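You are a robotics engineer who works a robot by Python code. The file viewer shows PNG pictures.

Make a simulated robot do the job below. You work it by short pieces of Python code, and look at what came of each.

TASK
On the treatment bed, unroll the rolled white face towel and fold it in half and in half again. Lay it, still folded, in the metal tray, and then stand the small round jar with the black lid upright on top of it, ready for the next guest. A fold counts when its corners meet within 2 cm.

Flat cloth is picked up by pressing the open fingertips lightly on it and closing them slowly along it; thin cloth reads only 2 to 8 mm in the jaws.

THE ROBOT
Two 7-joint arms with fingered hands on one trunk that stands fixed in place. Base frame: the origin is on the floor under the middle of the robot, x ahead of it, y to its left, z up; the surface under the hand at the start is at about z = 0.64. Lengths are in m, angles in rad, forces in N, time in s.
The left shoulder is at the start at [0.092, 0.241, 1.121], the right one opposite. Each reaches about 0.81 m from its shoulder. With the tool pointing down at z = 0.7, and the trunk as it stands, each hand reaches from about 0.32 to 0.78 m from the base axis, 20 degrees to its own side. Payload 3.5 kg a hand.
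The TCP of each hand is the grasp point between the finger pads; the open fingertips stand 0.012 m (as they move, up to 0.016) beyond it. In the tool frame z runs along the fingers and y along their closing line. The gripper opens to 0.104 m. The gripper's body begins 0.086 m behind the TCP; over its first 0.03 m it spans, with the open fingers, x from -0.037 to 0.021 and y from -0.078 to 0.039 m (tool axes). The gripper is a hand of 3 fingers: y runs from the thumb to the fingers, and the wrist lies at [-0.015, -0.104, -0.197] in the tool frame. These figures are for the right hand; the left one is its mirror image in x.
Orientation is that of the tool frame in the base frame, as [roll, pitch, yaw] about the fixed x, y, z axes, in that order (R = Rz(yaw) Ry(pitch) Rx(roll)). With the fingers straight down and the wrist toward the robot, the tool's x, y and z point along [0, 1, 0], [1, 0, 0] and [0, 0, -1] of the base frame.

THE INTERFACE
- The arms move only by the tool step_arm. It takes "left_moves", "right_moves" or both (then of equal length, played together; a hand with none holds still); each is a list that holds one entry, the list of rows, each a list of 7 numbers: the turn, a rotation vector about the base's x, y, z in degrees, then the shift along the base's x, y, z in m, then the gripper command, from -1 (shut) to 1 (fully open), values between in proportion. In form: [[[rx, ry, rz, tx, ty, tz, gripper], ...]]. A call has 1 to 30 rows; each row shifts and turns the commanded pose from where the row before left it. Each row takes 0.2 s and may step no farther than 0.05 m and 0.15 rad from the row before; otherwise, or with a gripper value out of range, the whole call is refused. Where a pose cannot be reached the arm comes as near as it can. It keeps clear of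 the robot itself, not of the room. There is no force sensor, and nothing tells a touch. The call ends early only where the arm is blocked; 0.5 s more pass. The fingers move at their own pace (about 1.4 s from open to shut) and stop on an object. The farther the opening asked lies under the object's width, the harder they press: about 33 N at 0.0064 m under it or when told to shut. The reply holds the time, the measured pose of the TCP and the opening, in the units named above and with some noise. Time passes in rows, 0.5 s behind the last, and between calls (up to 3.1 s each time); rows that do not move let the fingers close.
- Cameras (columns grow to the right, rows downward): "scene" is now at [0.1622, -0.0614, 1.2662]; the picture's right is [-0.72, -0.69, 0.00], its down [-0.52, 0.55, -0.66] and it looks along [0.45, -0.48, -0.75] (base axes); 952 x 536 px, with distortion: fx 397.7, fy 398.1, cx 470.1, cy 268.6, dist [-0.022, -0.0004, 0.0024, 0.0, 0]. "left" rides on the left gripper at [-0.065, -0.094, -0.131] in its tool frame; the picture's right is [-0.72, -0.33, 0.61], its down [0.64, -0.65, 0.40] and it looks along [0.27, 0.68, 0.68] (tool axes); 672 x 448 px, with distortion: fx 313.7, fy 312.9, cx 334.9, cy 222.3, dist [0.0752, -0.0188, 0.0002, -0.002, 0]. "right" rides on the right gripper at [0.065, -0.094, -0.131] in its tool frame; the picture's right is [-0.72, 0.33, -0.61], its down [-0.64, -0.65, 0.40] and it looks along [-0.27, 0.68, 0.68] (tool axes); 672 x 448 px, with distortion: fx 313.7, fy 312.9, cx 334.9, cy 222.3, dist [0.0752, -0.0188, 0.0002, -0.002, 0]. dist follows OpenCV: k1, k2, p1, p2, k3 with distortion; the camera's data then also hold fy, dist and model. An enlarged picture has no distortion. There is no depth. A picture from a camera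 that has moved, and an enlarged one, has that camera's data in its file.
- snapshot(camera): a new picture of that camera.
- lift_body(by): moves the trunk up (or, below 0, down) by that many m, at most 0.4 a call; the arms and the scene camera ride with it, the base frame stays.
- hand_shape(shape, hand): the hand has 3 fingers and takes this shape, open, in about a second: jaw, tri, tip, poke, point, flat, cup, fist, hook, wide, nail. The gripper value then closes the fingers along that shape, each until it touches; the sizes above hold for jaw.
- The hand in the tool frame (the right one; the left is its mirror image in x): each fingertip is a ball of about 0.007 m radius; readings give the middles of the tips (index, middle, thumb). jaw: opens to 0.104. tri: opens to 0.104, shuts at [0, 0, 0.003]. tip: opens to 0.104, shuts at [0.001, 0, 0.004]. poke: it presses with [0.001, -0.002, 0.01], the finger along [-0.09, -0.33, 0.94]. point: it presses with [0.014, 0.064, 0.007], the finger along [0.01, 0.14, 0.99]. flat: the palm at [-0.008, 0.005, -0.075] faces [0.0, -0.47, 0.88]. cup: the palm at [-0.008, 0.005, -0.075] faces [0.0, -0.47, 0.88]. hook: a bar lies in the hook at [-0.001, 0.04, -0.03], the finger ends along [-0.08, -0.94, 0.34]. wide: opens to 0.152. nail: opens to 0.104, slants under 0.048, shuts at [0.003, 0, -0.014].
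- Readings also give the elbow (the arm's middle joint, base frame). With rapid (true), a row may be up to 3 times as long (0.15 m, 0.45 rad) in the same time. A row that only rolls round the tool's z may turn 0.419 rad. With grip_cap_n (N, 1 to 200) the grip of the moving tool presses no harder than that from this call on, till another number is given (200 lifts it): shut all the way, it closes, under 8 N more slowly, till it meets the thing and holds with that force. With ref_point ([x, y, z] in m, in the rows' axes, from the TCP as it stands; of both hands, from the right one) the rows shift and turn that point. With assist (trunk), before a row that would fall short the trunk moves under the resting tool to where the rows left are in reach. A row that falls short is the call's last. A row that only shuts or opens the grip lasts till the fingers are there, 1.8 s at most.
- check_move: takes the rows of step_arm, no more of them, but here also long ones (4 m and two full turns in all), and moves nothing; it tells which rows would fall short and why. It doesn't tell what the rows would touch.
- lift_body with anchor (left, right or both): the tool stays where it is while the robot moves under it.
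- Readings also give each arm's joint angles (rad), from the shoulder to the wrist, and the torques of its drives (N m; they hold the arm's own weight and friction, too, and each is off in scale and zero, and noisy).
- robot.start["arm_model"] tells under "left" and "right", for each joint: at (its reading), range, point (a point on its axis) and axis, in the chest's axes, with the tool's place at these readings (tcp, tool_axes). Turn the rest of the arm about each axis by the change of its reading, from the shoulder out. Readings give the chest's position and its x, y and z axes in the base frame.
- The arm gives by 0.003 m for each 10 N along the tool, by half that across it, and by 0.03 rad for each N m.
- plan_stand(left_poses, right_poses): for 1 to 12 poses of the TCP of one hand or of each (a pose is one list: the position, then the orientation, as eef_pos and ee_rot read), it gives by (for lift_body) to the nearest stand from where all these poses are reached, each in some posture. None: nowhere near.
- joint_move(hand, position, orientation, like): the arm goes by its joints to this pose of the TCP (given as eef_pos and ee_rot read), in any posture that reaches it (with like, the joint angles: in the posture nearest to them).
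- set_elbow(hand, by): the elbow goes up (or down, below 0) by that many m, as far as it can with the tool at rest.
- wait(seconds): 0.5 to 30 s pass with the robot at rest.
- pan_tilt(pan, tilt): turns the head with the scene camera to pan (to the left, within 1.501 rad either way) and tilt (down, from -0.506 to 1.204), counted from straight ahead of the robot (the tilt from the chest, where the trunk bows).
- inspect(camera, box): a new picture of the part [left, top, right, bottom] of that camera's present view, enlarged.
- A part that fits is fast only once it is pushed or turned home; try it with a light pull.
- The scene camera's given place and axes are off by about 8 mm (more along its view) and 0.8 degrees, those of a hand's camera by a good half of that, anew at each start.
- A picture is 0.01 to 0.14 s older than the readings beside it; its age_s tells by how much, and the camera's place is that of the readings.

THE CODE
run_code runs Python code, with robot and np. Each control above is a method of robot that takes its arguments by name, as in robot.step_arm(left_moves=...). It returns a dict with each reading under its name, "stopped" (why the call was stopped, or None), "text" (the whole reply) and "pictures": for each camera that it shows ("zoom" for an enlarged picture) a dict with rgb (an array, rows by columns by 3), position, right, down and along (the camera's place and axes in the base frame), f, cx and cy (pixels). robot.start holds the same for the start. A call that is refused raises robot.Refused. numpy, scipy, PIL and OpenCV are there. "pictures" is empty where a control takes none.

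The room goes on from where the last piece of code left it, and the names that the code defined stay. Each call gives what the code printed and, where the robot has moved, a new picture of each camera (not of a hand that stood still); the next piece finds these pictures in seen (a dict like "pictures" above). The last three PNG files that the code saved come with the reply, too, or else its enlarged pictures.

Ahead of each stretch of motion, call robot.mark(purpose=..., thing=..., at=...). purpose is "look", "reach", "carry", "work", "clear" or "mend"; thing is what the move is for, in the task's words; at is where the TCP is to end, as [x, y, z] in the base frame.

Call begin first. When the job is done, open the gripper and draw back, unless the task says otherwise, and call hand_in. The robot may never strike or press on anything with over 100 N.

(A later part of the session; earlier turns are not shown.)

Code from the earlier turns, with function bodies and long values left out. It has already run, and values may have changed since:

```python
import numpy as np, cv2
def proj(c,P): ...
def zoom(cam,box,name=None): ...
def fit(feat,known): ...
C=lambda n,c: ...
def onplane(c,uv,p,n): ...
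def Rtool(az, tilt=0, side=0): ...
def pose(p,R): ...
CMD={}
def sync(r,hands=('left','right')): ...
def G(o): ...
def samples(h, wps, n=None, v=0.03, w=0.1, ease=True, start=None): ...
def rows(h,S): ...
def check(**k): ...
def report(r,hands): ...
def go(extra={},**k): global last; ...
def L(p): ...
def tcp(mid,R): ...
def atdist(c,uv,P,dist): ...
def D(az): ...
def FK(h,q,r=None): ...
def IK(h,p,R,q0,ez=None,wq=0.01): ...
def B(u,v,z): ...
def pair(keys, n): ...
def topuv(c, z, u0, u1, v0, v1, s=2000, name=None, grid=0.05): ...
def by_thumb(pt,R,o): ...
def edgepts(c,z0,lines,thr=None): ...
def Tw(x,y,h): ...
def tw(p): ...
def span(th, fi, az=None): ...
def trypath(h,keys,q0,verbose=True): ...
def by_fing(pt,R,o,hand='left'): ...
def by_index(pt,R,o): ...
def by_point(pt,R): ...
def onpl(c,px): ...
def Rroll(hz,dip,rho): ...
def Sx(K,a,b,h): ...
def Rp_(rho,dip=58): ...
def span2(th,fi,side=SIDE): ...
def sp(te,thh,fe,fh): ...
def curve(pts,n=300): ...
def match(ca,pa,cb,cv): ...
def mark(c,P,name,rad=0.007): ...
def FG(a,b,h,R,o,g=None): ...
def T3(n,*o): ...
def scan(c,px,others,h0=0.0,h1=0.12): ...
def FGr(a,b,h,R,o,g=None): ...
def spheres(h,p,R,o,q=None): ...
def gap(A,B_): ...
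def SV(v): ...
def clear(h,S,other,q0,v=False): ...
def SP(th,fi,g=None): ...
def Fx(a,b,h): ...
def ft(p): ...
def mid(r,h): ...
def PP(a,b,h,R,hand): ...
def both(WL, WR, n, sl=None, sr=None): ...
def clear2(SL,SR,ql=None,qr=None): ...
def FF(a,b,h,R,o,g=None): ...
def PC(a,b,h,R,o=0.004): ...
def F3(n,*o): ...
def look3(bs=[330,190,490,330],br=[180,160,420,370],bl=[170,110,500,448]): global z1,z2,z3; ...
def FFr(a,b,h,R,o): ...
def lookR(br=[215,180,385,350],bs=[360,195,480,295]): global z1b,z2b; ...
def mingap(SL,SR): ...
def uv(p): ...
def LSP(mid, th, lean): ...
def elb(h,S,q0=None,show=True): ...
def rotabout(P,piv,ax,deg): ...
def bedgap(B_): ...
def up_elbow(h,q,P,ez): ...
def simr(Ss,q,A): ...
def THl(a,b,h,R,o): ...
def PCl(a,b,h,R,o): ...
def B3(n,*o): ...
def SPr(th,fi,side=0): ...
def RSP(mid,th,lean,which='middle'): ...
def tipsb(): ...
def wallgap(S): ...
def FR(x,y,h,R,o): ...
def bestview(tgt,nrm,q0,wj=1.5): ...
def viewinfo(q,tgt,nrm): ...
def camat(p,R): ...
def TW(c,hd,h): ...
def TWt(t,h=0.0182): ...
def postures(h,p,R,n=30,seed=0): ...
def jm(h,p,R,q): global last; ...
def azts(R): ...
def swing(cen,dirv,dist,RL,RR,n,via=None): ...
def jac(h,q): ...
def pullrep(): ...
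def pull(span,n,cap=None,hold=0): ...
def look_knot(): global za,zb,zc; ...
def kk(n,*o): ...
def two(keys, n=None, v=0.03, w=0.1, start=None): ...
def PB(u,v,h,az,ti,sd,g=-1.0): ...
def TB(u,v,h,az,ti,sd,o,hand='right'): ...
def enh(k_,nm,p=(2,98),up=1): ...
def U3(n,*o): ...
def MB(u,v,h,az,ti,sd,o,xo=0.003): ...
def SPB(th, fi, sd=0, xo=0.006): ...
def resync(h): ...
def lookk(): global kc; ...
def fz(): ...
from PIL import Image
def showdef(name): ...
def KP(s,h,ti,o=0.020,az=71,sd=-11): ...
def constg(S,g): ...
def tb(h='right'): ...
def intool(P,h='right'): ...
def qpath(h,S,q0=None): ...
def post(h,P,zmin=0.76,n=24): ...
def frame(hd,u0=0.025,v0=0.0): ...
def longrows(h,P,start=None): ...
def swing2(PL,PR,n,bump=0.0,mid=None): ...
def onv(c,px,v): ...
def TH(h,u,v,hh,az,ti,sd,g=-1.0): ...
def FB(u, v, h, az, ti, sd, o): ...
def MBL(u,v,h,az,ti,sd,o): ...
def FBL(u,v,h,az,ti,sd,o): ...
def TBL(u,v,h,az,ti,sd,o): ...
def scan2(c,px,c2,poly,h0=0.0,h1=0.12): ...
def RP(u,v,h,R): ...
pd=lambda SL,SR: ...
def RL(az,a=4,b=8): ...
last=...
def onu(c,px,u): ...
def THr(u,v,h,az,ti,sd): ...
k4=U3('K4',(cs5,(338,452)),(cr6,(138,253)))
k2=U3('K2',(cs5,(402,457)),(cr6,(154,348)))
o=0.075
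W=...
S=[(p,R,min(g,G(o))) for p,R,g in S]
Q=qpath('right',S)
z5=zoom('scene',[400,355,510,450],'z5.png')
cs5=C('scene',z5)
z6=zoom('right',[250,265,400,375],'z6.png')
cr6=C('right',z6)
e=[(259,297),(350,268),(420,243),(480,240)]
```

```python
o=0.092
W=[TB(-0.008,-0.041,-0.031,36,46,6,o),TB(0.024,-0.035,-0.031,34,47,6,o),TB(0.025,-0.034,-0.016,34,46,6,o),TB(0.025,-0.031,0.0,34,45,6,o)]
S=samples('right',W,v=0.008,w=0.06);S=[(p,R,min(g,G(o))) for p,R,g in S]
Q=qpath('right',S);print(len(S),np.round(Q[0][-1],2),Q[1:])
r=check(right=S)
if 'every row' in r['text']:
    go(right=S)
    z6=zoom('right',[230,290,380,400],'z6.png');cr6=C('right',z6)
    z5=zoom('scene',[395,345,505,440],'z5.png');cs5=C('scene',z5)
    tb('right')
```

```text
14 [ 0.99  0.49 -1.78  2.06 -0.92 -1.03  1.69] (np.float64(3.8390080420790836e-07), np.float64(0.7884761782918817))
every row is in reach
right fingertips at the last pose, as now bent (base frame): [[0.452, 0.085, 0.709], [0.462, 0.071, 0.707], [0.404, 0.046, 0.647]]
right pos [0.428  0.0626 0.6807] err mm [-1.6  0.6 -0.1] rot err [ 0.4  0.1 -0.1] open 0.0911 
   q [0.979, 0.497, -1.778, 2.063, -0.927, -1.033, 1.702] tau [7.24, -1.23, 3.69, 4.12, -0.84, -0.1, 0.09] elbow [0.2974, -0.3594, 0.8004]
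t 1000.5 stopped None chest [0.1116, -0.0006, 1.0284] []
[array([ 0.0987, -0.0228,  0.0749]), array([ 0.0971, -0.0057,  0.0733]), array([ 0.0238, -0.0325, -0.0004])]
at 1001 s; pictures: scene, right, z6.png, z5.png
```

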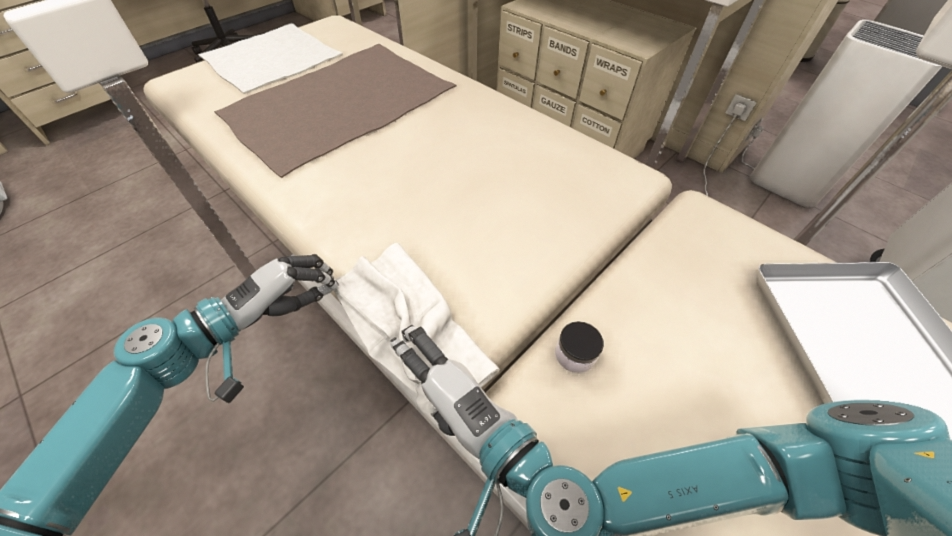

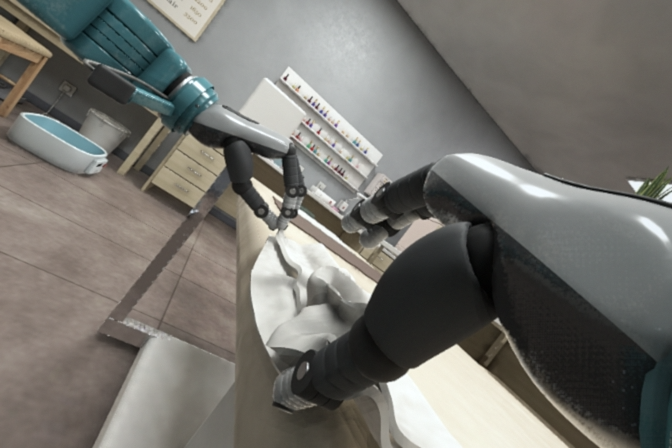

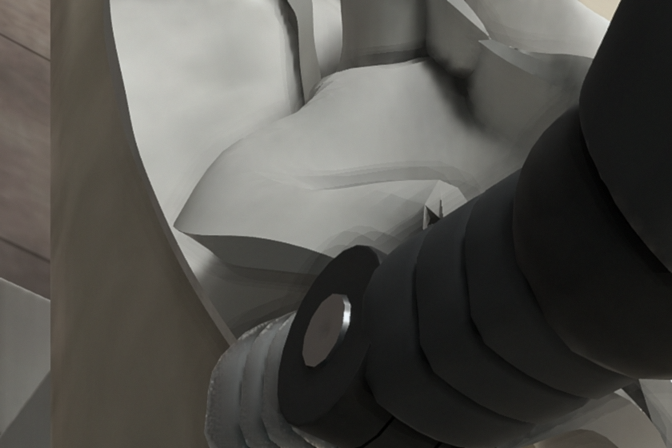

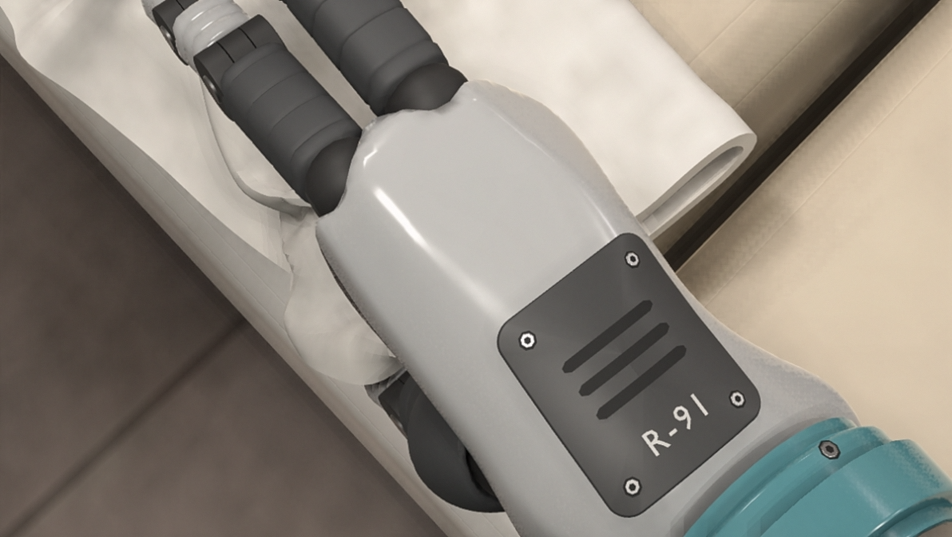

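```python
S=samples('right',[TB(0.025,-0.032,-0.002,34,50,6,0.04)],n=7,ease=False);S+=[S[-1]]
Q=qpath('right',S);print(len(S),np.round(Q[0][-1],2),Q[1:])
go(right=S)
z6=zoom('right',[250,260,400,370],'z6.png');cr6=C('right',z6)
z5=zoom('scene',[395,345,505,440],'z5.png');cs5=C('scene',z5)
tb('right')
```

```text
8 [ 0.91  0.51 -1.83  1.98 -1.17 -1.04  1.85] (np.float64(2.424850471707354e-07), np.float64(0.7888768435257034))
right pos [0.4087 0.0514 0.6618] err mm [-3.3  0.  -0. ] rot err [ 0.2 -0.2 -0.1] open 0.0391 
   q [0.89, 0.518, -1.815, 1.984, -1.187, -1.035, 1.843] tau [6.5, -0.94, 3.41, 4.59, -0.65, -0.16, 0.03] elbow [0.2753, -0.3693, 0.7849]
t 1002.6 stopped None chest [0.1117, -0.0006, 1.0283] []
[array([ 0.0542, -0.0335,  0.0355]), array([ 0.0556, -0.0157,  0.0387]), array([ 0.0244, -0.0339,  0.002 ])]
at 1003 s; pictures: scene, right, z6.png, z5.png
```

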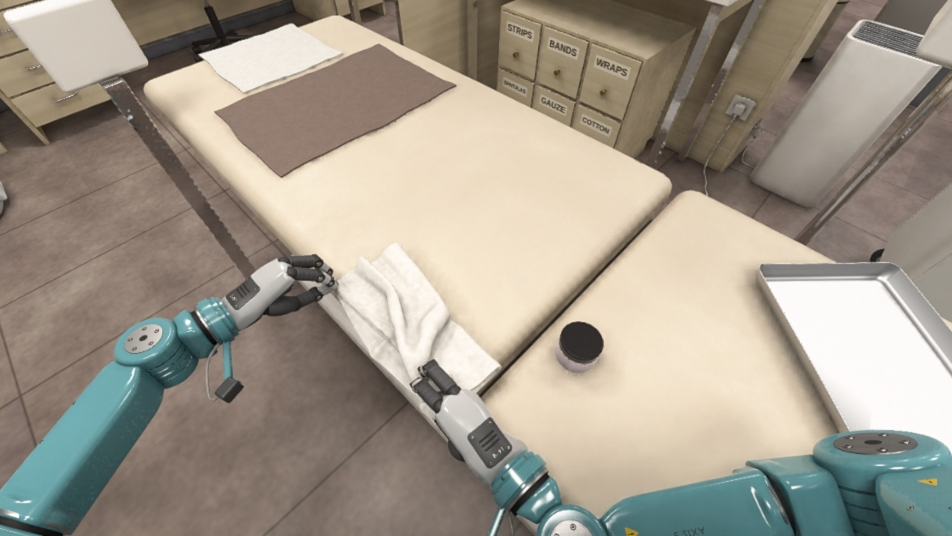

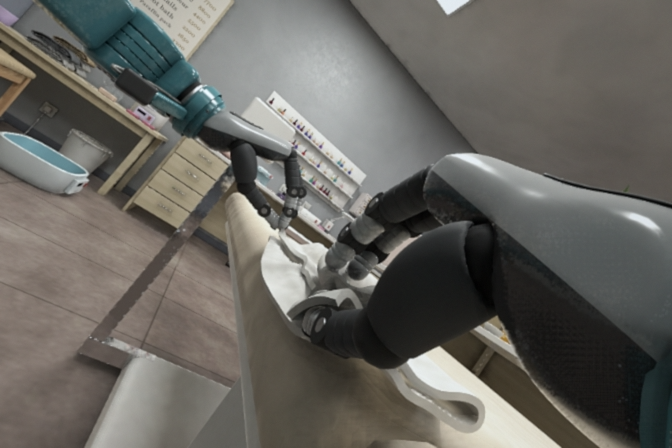

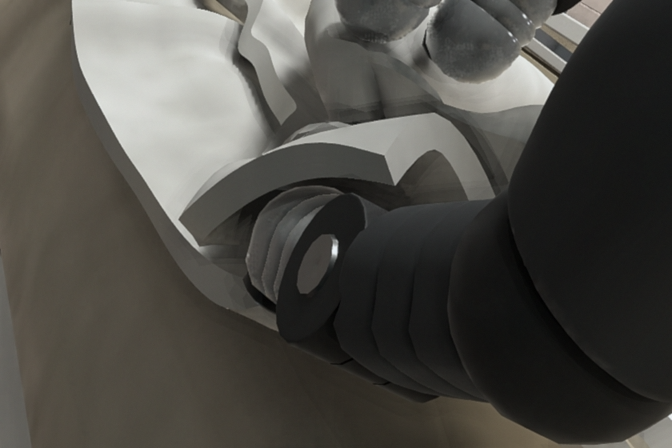

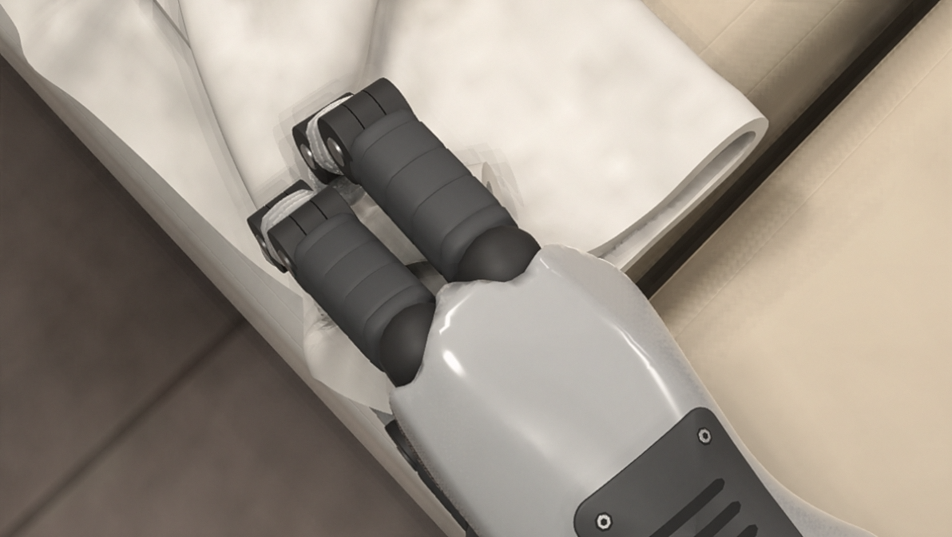

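```python
W=[TB(0.025,-0.031,0.005,34,48,6,0.024),TB(0.025,-0.029,0.010,34,46,6,0.0)]
S=samples('right',W,n=7,ease=False);S+=[S[-1]]*2
robot.mark(purpose='mend',thing='white face towel (right top corner)',at=list(S[-1][0]))
go(right=S,extra=dict(grip_cap_n=8))
z6=zoom('right',[250,230,400,340],'z6.png');cr6=C('right',z6)
z5=zoom('scene',[395,345,505,440],'z5.png');cs5=C('scene',z5)
z4=zoom('left',[280,220,440,340],'z4.png')
tb('right')
```

```text
right pos [0.4028 0.0426 0.6584] err mm [-1.1  0.2  0.1] rot err [ 0.1 -0.1 -0.1] open 0.0142 
   q [0.892, 0.553, -1.812, 2.047, -1.093, -1.03, 1.772] tau [5.93, -0.14, 3.19, 4.28, -0.69, -0.12, 0.06] elbow [0.2708, -0.3745, 0.7899]
t 1005.3 stopped None chest [0.1117, -0.0006, 1.0283] []
[array([ 0.037 , -0.0328,  0.0233]), array([ 0.0374, -0.0161,  0.0238]), array([ 0.0206, -0.0312,  0.0082])]
at 1005 s; pictures: scene, right, z6.png, z5.png, z4.png
```

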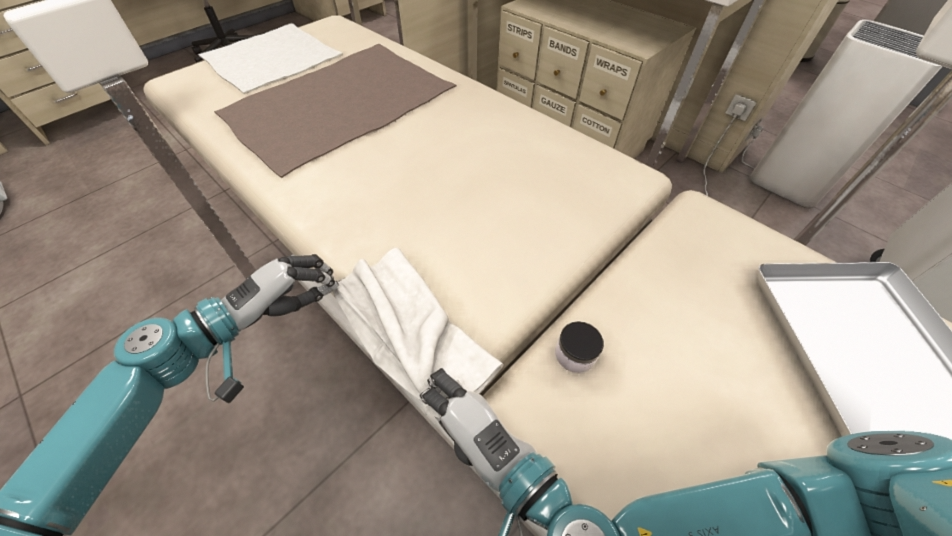

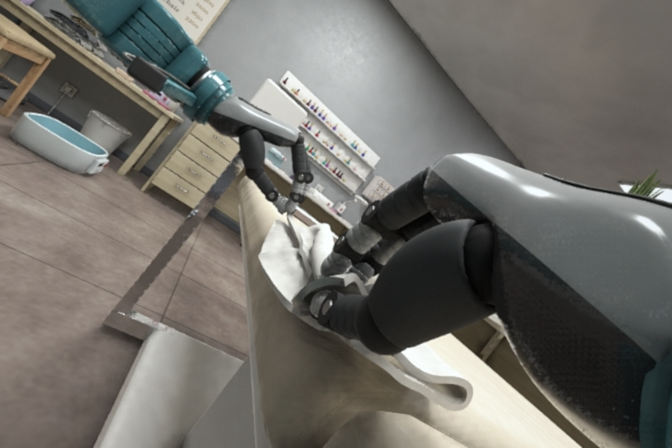

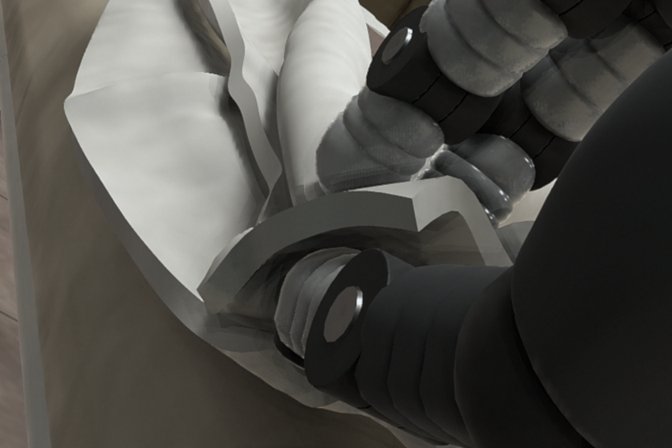

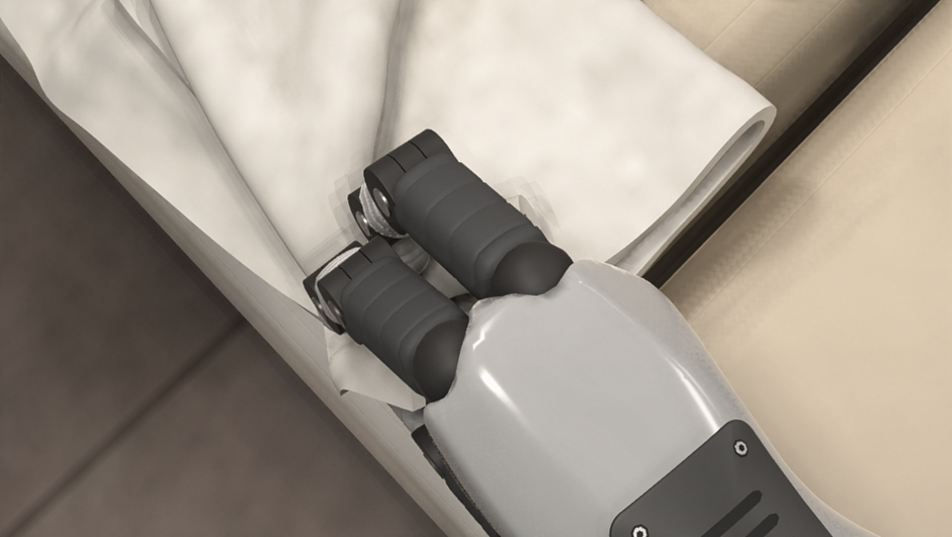

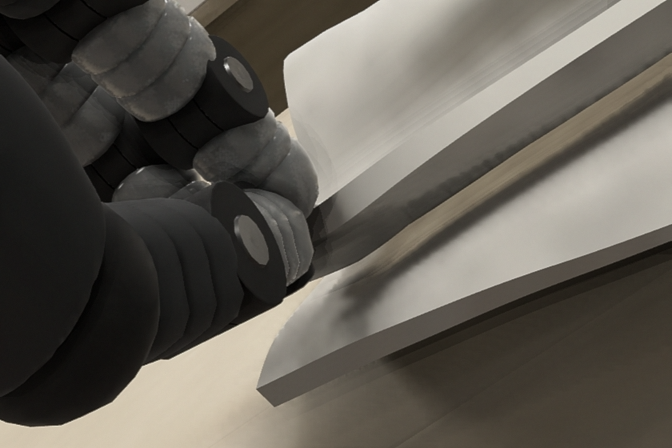

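```python
S=samples('right',[TB(0.028,-0.022,0.030,34,44,6,0.0)],n=4)
go(right=S)
z6=zoom('right',[250,230,400,340],'z6.png');cr6=C('right',z6)
z5=zoom('scene',[395,335,505,430],'z5.png');cs5=C('scene',z5)
tb('right');print(last['right_fingertips'])
```

```text
right pos [0.4094 0.0395 0.6783] err mm [-1.9 -0.3  0.1] rot err [ 0.2 -0.1 -0.1] open 0.0148 
   q [0.946, 0.572, -1.798, 2.135, -0.967, -1.044, 1.688] tau [6.7, 0.35, 3.82, 4.39, -0.74, -0.08, 0.05] elbow [0.2866, -0.3801, 0.8014]
t 1006.4 stopped None chest [0.1118, -0.0006, 1.028] []
[array([ 0.0396, -0.0259,  0.0429]), array([ 0.0404, -0.0093,  0.0438]), array([ 0.0227, -0.0244,  0.0283])]
[[0.0055, 0.0107, 0.0029], [-0.0107, 0.0144, 0.0035], [0.0006, -0.0111, 0.0015]]
at 1006 s; pictures: scene, right, z6.png, z5.png
```

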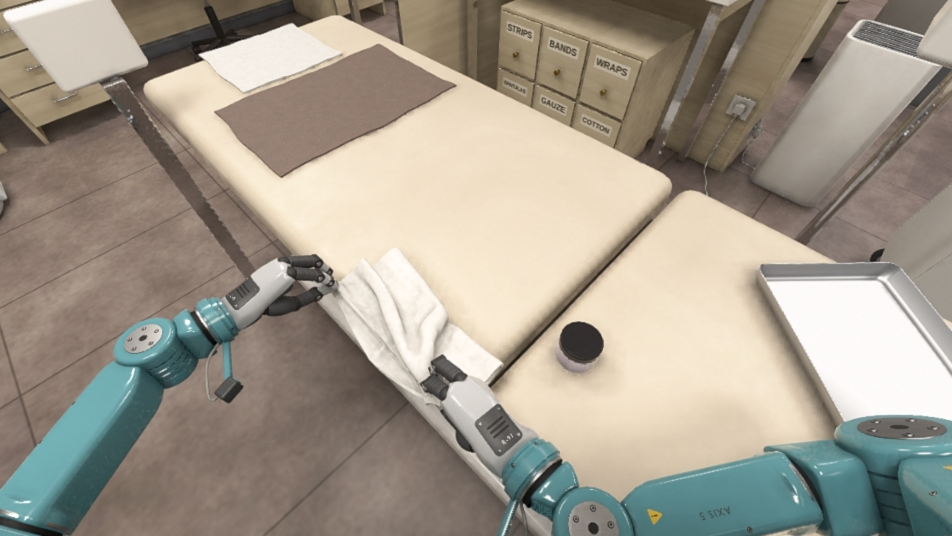

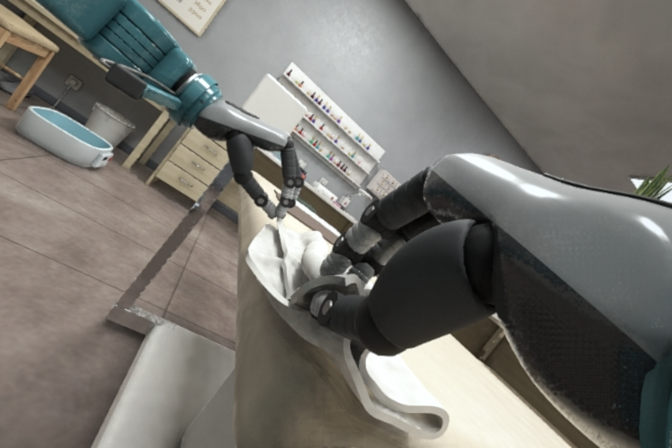

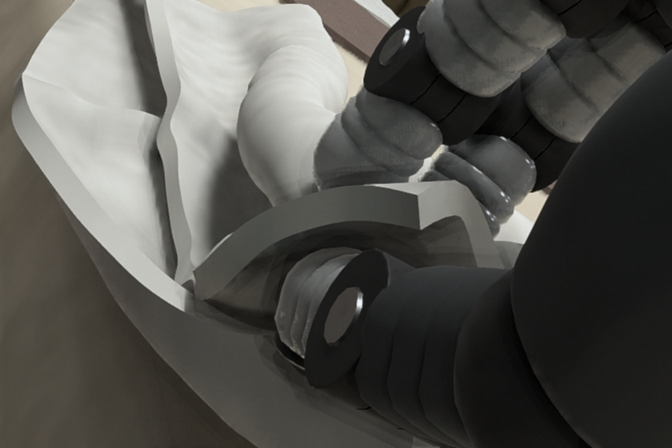

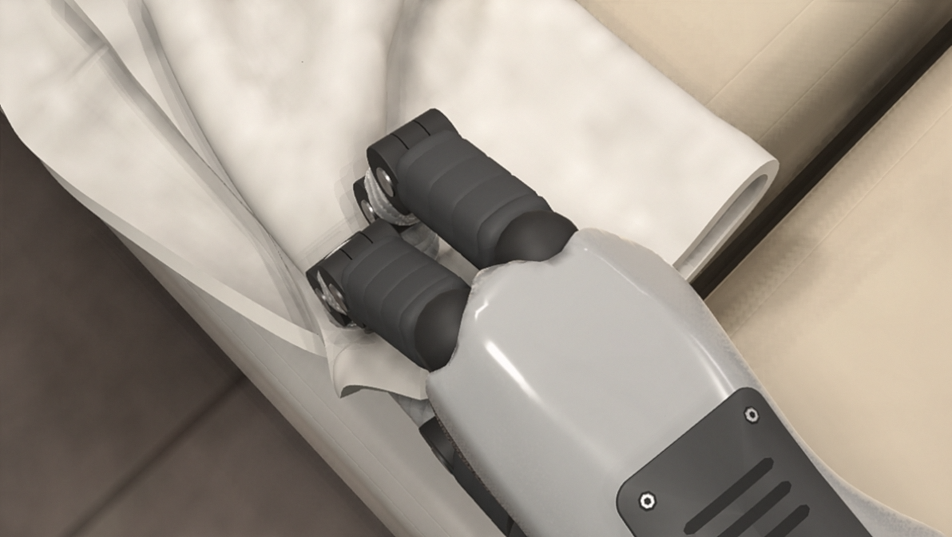

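```python
z6=zoom('right',[285,262,375,332],'z6.png');cr6=C('right',z6)
a=z6['rgb'].astype(float);a=np.clip((a/130)**0.7*255,0,255).astype(np.uint8);Image.fromarray(a).save('z6e.png')
z7=zoom('right',[250,230,460,440],'z7.png')
a=z7['rgb'].astype(float);a=np.clip((a/170)**0.8*255,0,255).astype(np.uint8);Image.fromarray(a).save('z7e.png')
l=robot.snapshot(camera='left')['pictures']['left'];Image.fromarray(l['rgb']).save('l.png')
```

```text
at 1006 s; pictures: z7.png, z7e.png, l.png
```

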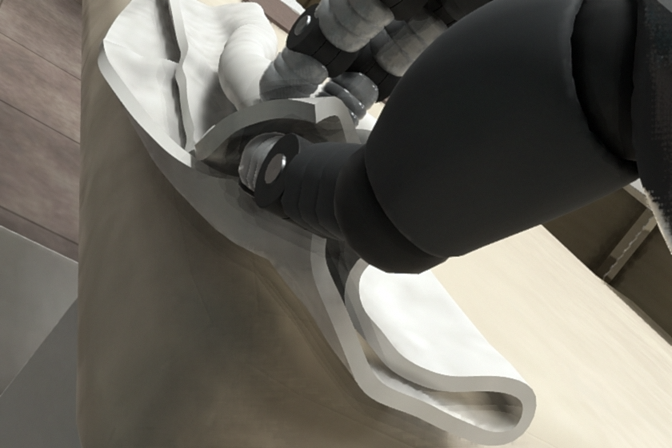

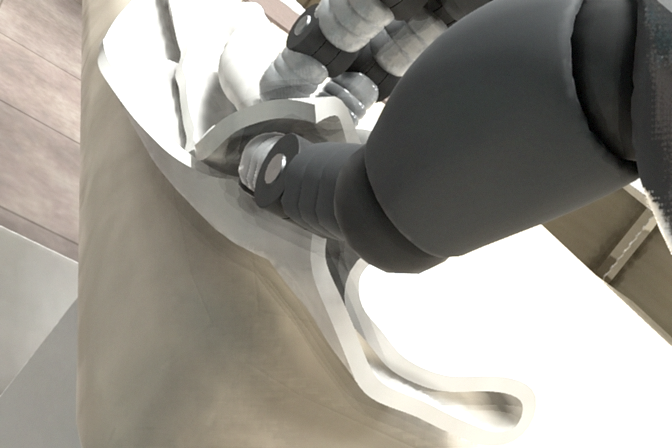

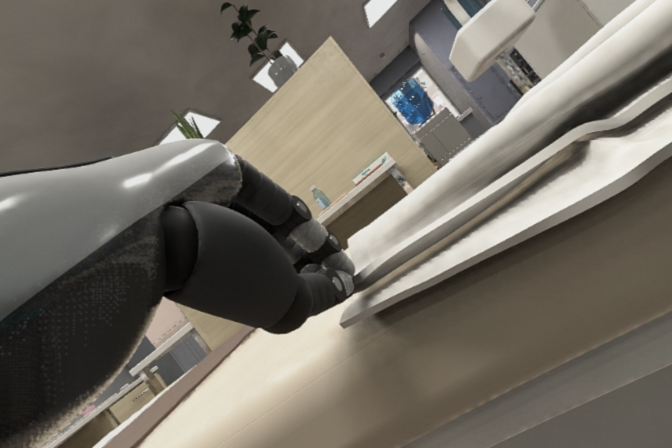

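```python
W=[TB(0.024,-0.023,0.030,34,50,6,0.018),TB(0.023,-0.022,0.032,34,54,6,0.036)]
S=samples('right',W,n=5,ease=False);S+=[S[-1]]*2
Q=qpath('right',S);print(len(S),np.round(Q[0][-1],2),Q[1:])
go(right=S)
z6=zoom('right',[250,250,400,360],'z6.png');cr6=C('right',z6)
z5=zoom('scene',[395,335,505,430],'z5.png');cs5=C('scene',z5)
tb('right')
```

```text
7 [ 0.92  0.57 -1.81  2.07 -1.22 -1.04  1.84] (np.float64(3.555991417233207e-07), np.float64(0.7964949262004402))
right pos [0.4134 0.0404 0.6949] err mm [-2.1 -1.  -0.3] rot err [ 0.4  0.  -0.1] open 0.0353 
   q [0.904, 0.576, -1.796, 2.072, -1.234, -1.038, 1.838] tau [6.77, 0.19, 3.36, 4.3, -0.73, -0.23, 0.04] elbow [0.2737, -0.3803, 0.7912]
t 1008.0 stopped None chest [0.1118, -0.0006, 1.028] []
[array([ 0.0512, -0.0235,  0.0718]), array([ 0.0486, -0.0045,  0.0716]), array([ 0.0204, -0.0226,  0.0315])]
at 1008 s; pictures: scene, right, z6.png, z5.png
```

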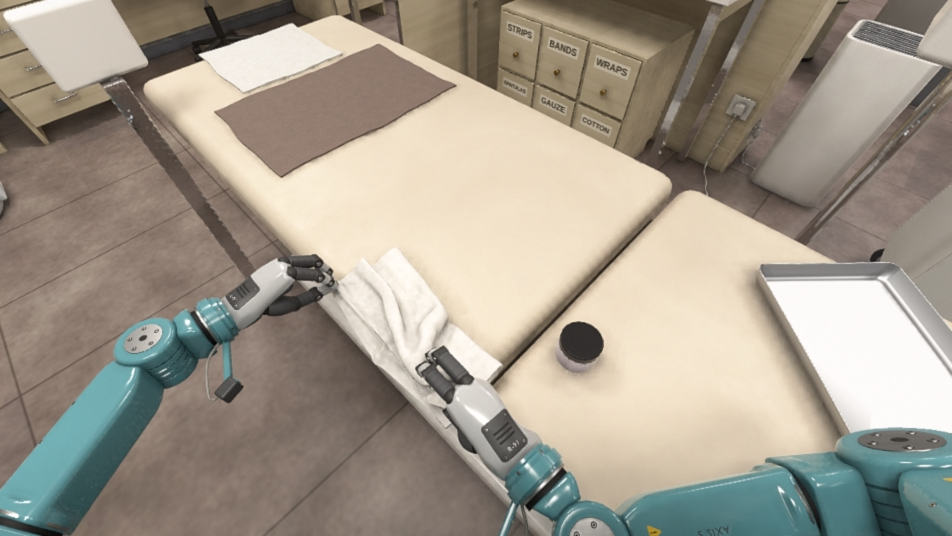

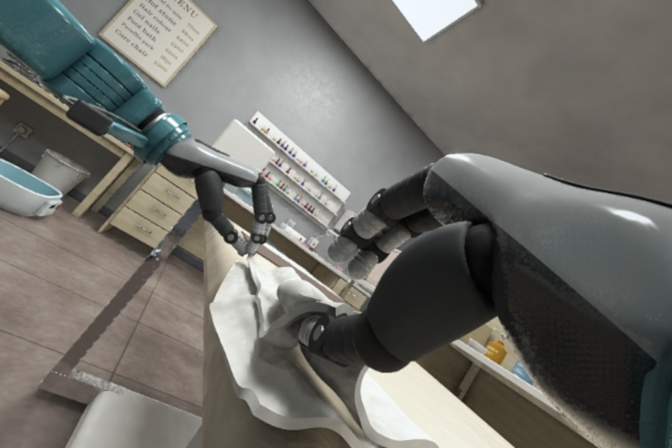

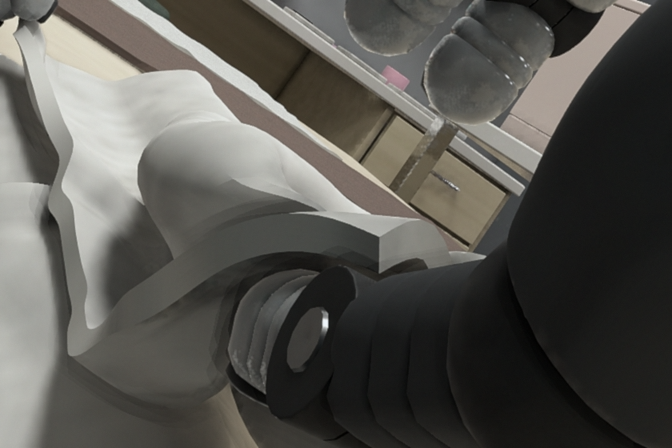

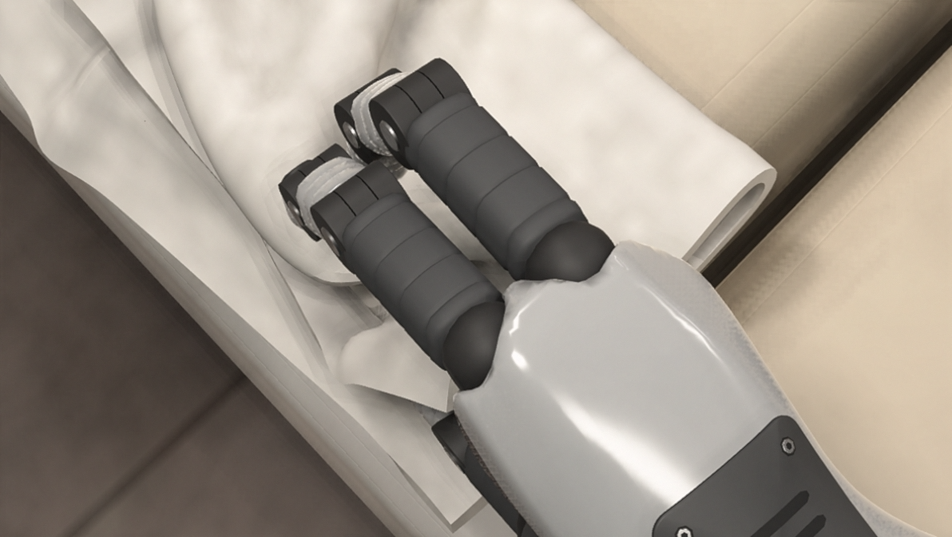

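```python
W=[TB(0.023,-0.022,0.034,34,52,6,0.018),TB(0.023,-0.022,0.036,34,48,6,0.0)]
S=samples('right',W,n=6,ease=False);S+=[S[-1]]*2
go(right=S,extra=dict(grip_cap_n=8))
z6=zoom('right',[250,230,400,340],'z6.png');cr6=C('right',z6)
z=zoom('scene',[290,220,540,440],'z.png');cs=C('scene',z)
tb('right');print(last['right_fingertips'])
```

```text
right pos [0.4058 0.0338 0.6856] err mm [-1.6 -2.1  1.2] rot err [ 0.2 -0.1 -0.1] open 0.0 
   q [0.92, 0.593, -1.808, 2.126, -1.093, -1.042, 1.751] tau [6.32, -0.37, 3.39, 4.24, -0.72, -0.1, 0.07] elbow [0.276, -0.3872, 0.7998]
t 1010.1 stopped None chest [0.1116, -0.0006, 1.0285] []
[array([ 0.029 , -0.0258,  0.0446]), array([ 0.0268, -0.0097,  0.0443]), array([ 0.0195, -0.0216,  0.0334])]
[[0.0058, 0.0036, 0.0043], [-0.0105, 0.0042, 0.0037], [-0.0004, -0.0104, 0.0049]]
at 1011 s; pictures: scene, right, z6.png, z.png
```

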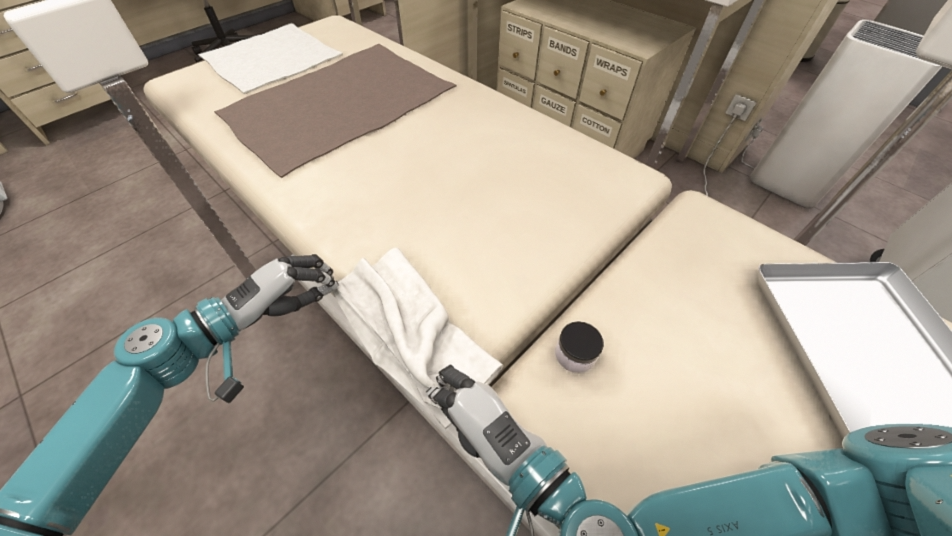

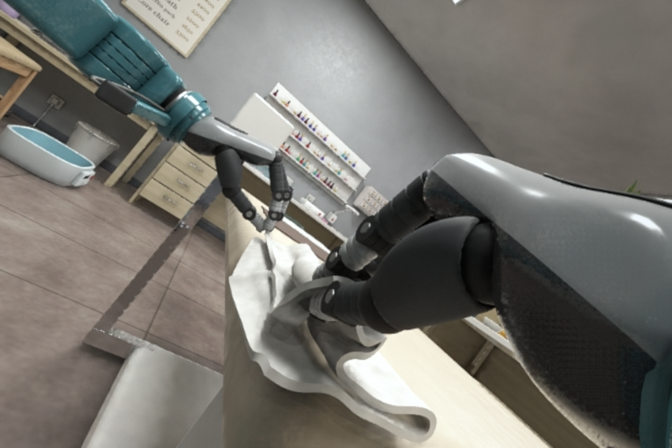

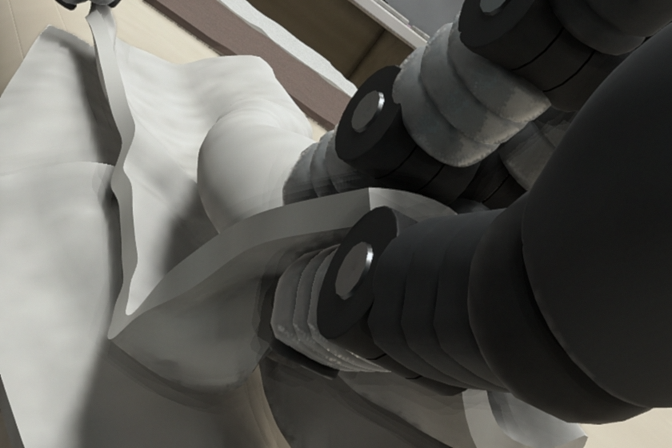

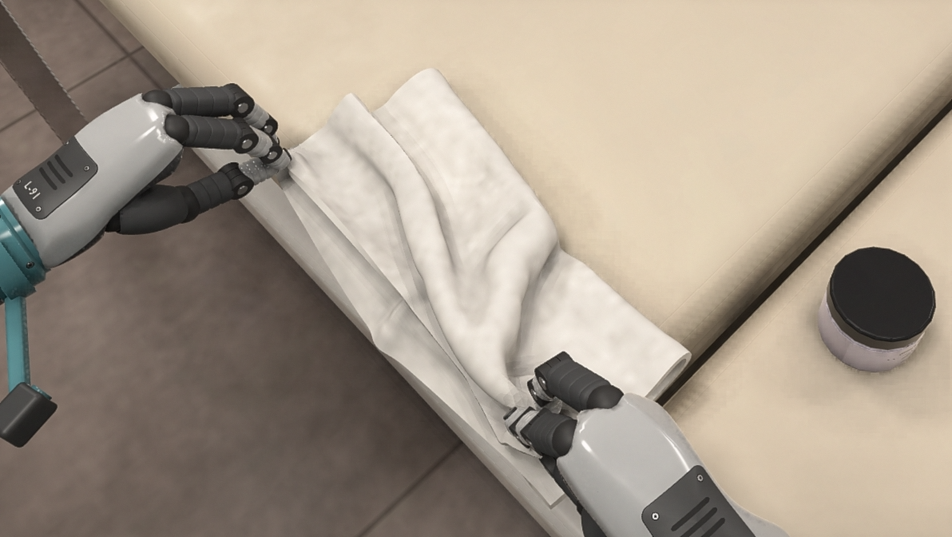

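```python
S=samples('left',[TH('left',0.272,-0.040,0.016,-44,50,-5)],n=5)
o=0.03
S+=samples('left',[TBL(0.272,-0.042,0.012,-44,50,-5,0.012),TBL(0.271,-0.048,-0.006,-44,50,-5,o),TBL(0.270,-0.050,-0.018,-44,50,-5,o)],n=7,start=S[-1])
Q=qpath('left',S);print(len(S),np.round(Q[0][-1],2),Q[1:])
r=check(left=S)
if 'every row' in r['text']:
    robot.mark(purpose='mend',thing='white face towel (left top corner, deeper grip)',at=list(S[-1][0]))
    go(left=S)
    z4=zoom('left',[260,200,460,350],'z4.png');cl4=C('left',z4)
    z5=zoom('scene',[295,245,385,325],'z5.png');cs5=C('scene',z5)
    tb('left')
```

```text
12 [ 0.33  0.56 -0.15  1.42  2.26 -0.79 -1.74] (np.float64(2.832222680990583e-07), np.float64(0.7644931500984757))
every row is in reach
left fingertips at the last pose, as now bent (base frame): [[0.565, 0.215, 0.645], [0.578, 0.226, 0.645], [0.565, 0.224, 0.64]]
left pos [0.5647 0.2238 0.6431] err mm [-0.6 -0.1  1.1] rot err [-0.2  0.3 -0.2] open 0.0312 
   q [0.333, 0.555, -0.15, 1.429, 2.239, -0.792, -1.712] tau [5.87, 6.15, 4.32, 4.51, 0.84, -0.08, -0.21] elbow [0.1663, 0.3958, 0.7658]
t 1013.7 stopped None chest [0.1117, -0.0006, 1.0285] []
[array([ 0.2633, -0.0209,  0.0173]), array([ 0.2801, -0.0195,  0.0164]), array([ 0.2687, -0.0515, -0.018 ])]
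at 1014 s; pictures: scene, left, z4.png, z5.png
```

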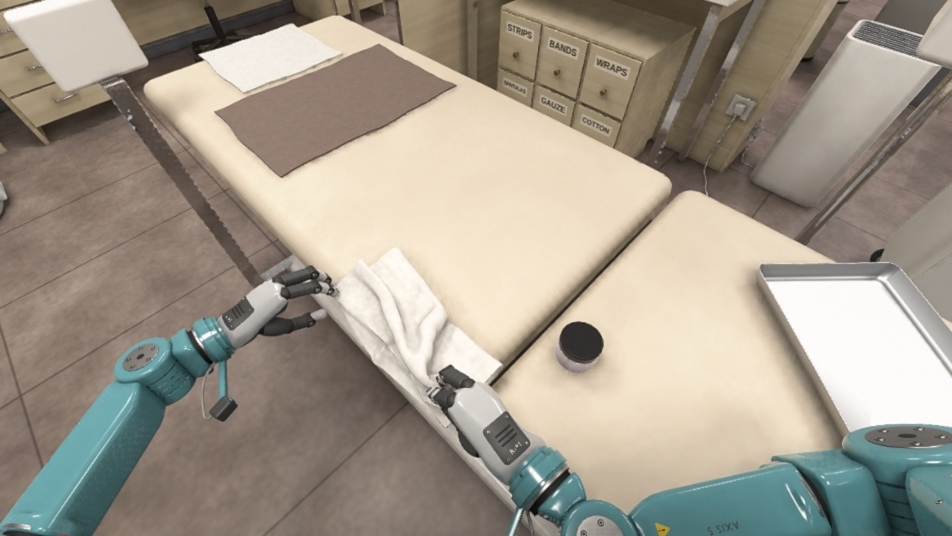

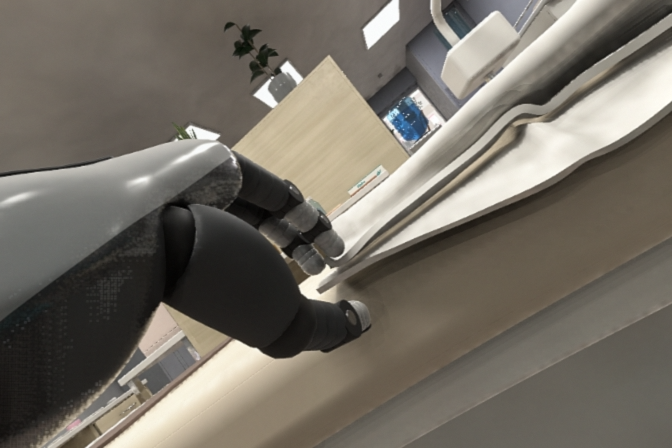

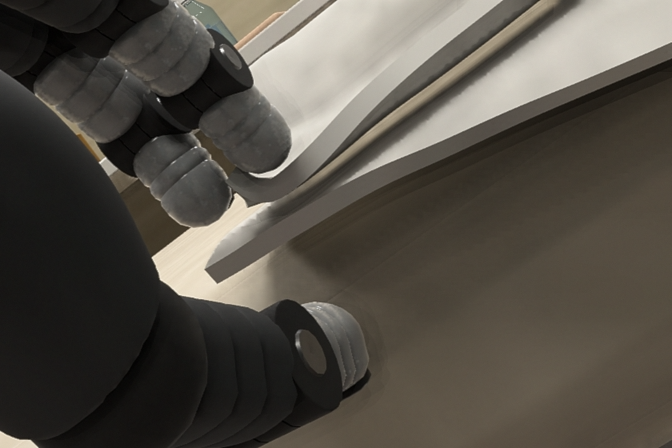

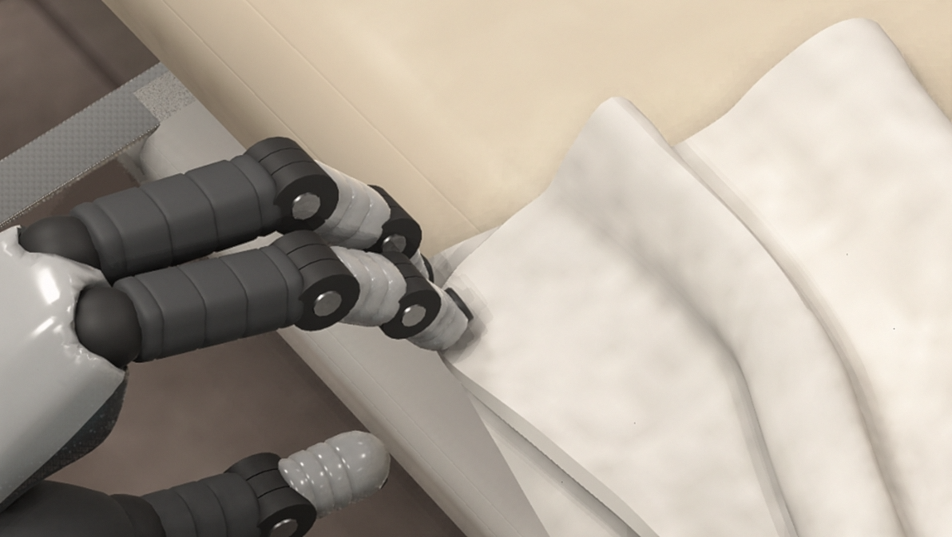

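```python
o=0.03
S=constg(samples('left',[TBL(0.264,-0.043,0.004,-44,50,-5,o)],n=4),CMD['left'][2])
go(left=S)
z4=zoom('left',[290,230,470,365],'z4.png');cl4=C('left',z4)
z5=zoom('scene',[295,245,385,325],'z5.png');cs5=C('scene',z5)
tb('left')
```

```text
left pos [0.5679 0.2139 0.6642] err mm [ 1.7 -0.8  0.2] rot err [-0.   0.4 -0. ] open 0.0306 
   q [0.326, 0.6, -0.183, 1.529, 2.232, -0.714, -1.641] tau [6.26, 5.81, 4.85, 4.16, 0.89, -0.17, -0.26] elbow [0.1632, 0.4049, 0.7692]
t 1014.9 stopped None chest [0.112, -0.0006, 1.0278] []
[array([ 0.2587, -0.012 ,  0.0376]), array([ 0.2752, -0.0103,  0.0375]), array([ 0.2638, -0.0424,  0.0032])]
at 1015 s; pictures: scene, left, z4.png, z5.png
```

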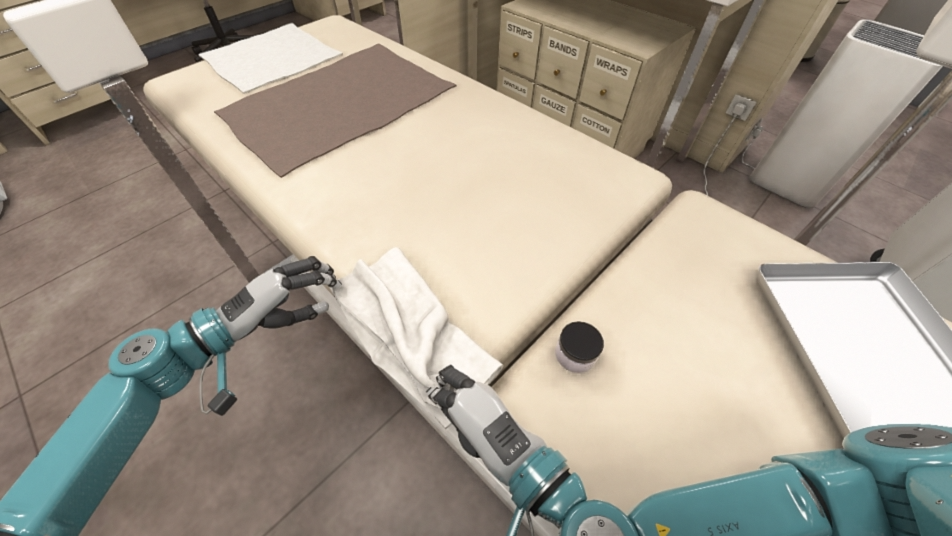

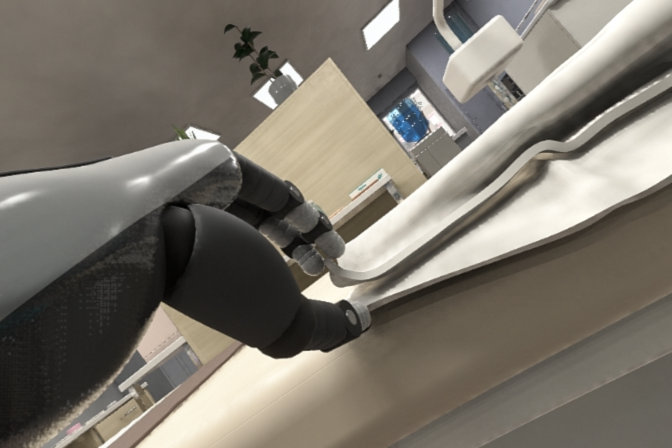

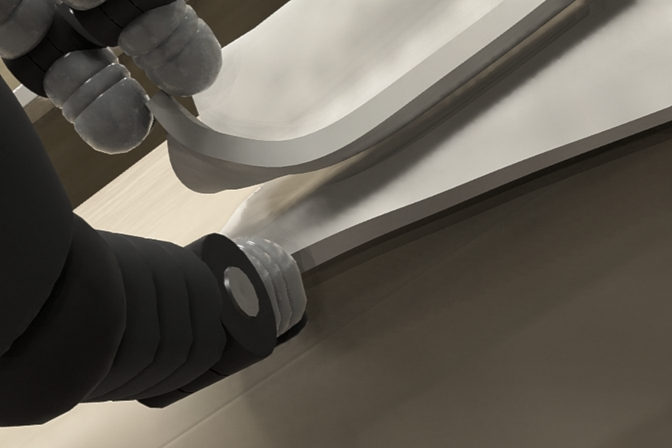

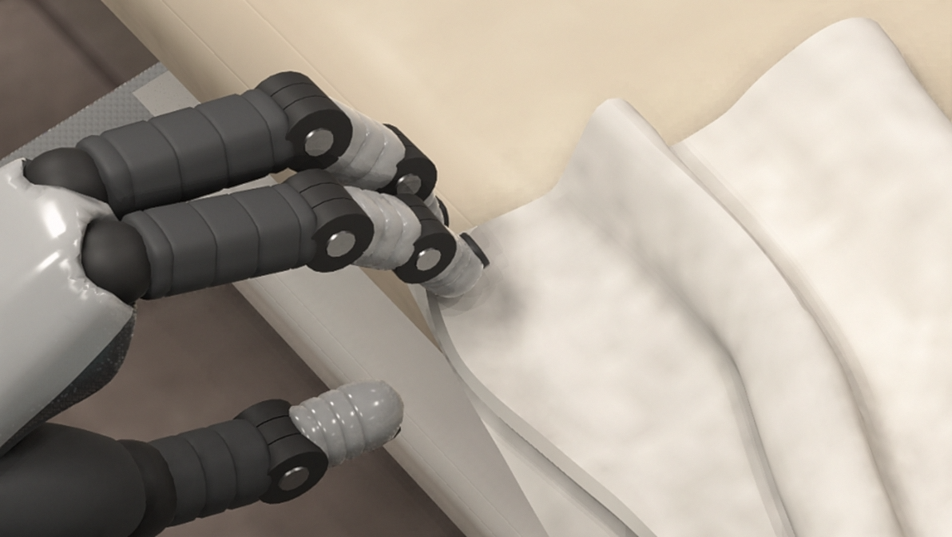

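```python
S=samples('left',[TBL(0.266,-0.062,-0.006,-44,52,-5,0.04),TBL(0.266,-0.085,-0.012,-44,52,-5,0.045)],n=7)
Q=qpath('left',S);print(len(S),np.round(Q[0][-1],2),Q[1:])
go(left=S)
z4=zoom('left',[270,200,490,365],'z4.png');cl4=C('left',z4)
z5=zoom('scene',[280,235,420,360],'z5.png');cs5=C('scene',z5)
tb('left')
```

```text
7 [ 0.23  0.59 -0.07  1.5   2.31 -0.83 -1.76] (np.float64(2.9349192771177e-07), np.float64(0.7658382182045445))
left pos [0.5407 0.2401 0.6551] err mm [ 0.5 -2.5  0.8] rot err [ 0.2  0.4 -0.2] open 0.0436 
   q [0.225, 0.59, -0.068, 1.511, 2.295, -0.826, -1.74] tau [4.76, 6.64, 4.87, 4.45, 0.96, -0.15, -0.22] elbow [0.1392, 0.4102, 0.7688]
t 1016.8 stopped None chest [0.112, -0.0006, 1.0278] []
[array([ 0.2587, -0.046 ,  0.0347]), array([ 0.2754, -0.0458,  0.0339]), array([ 0.2649, -0.0834, -0.0115])]
at 1017 s; pictures: scene, left, z4.png, z5.png
```

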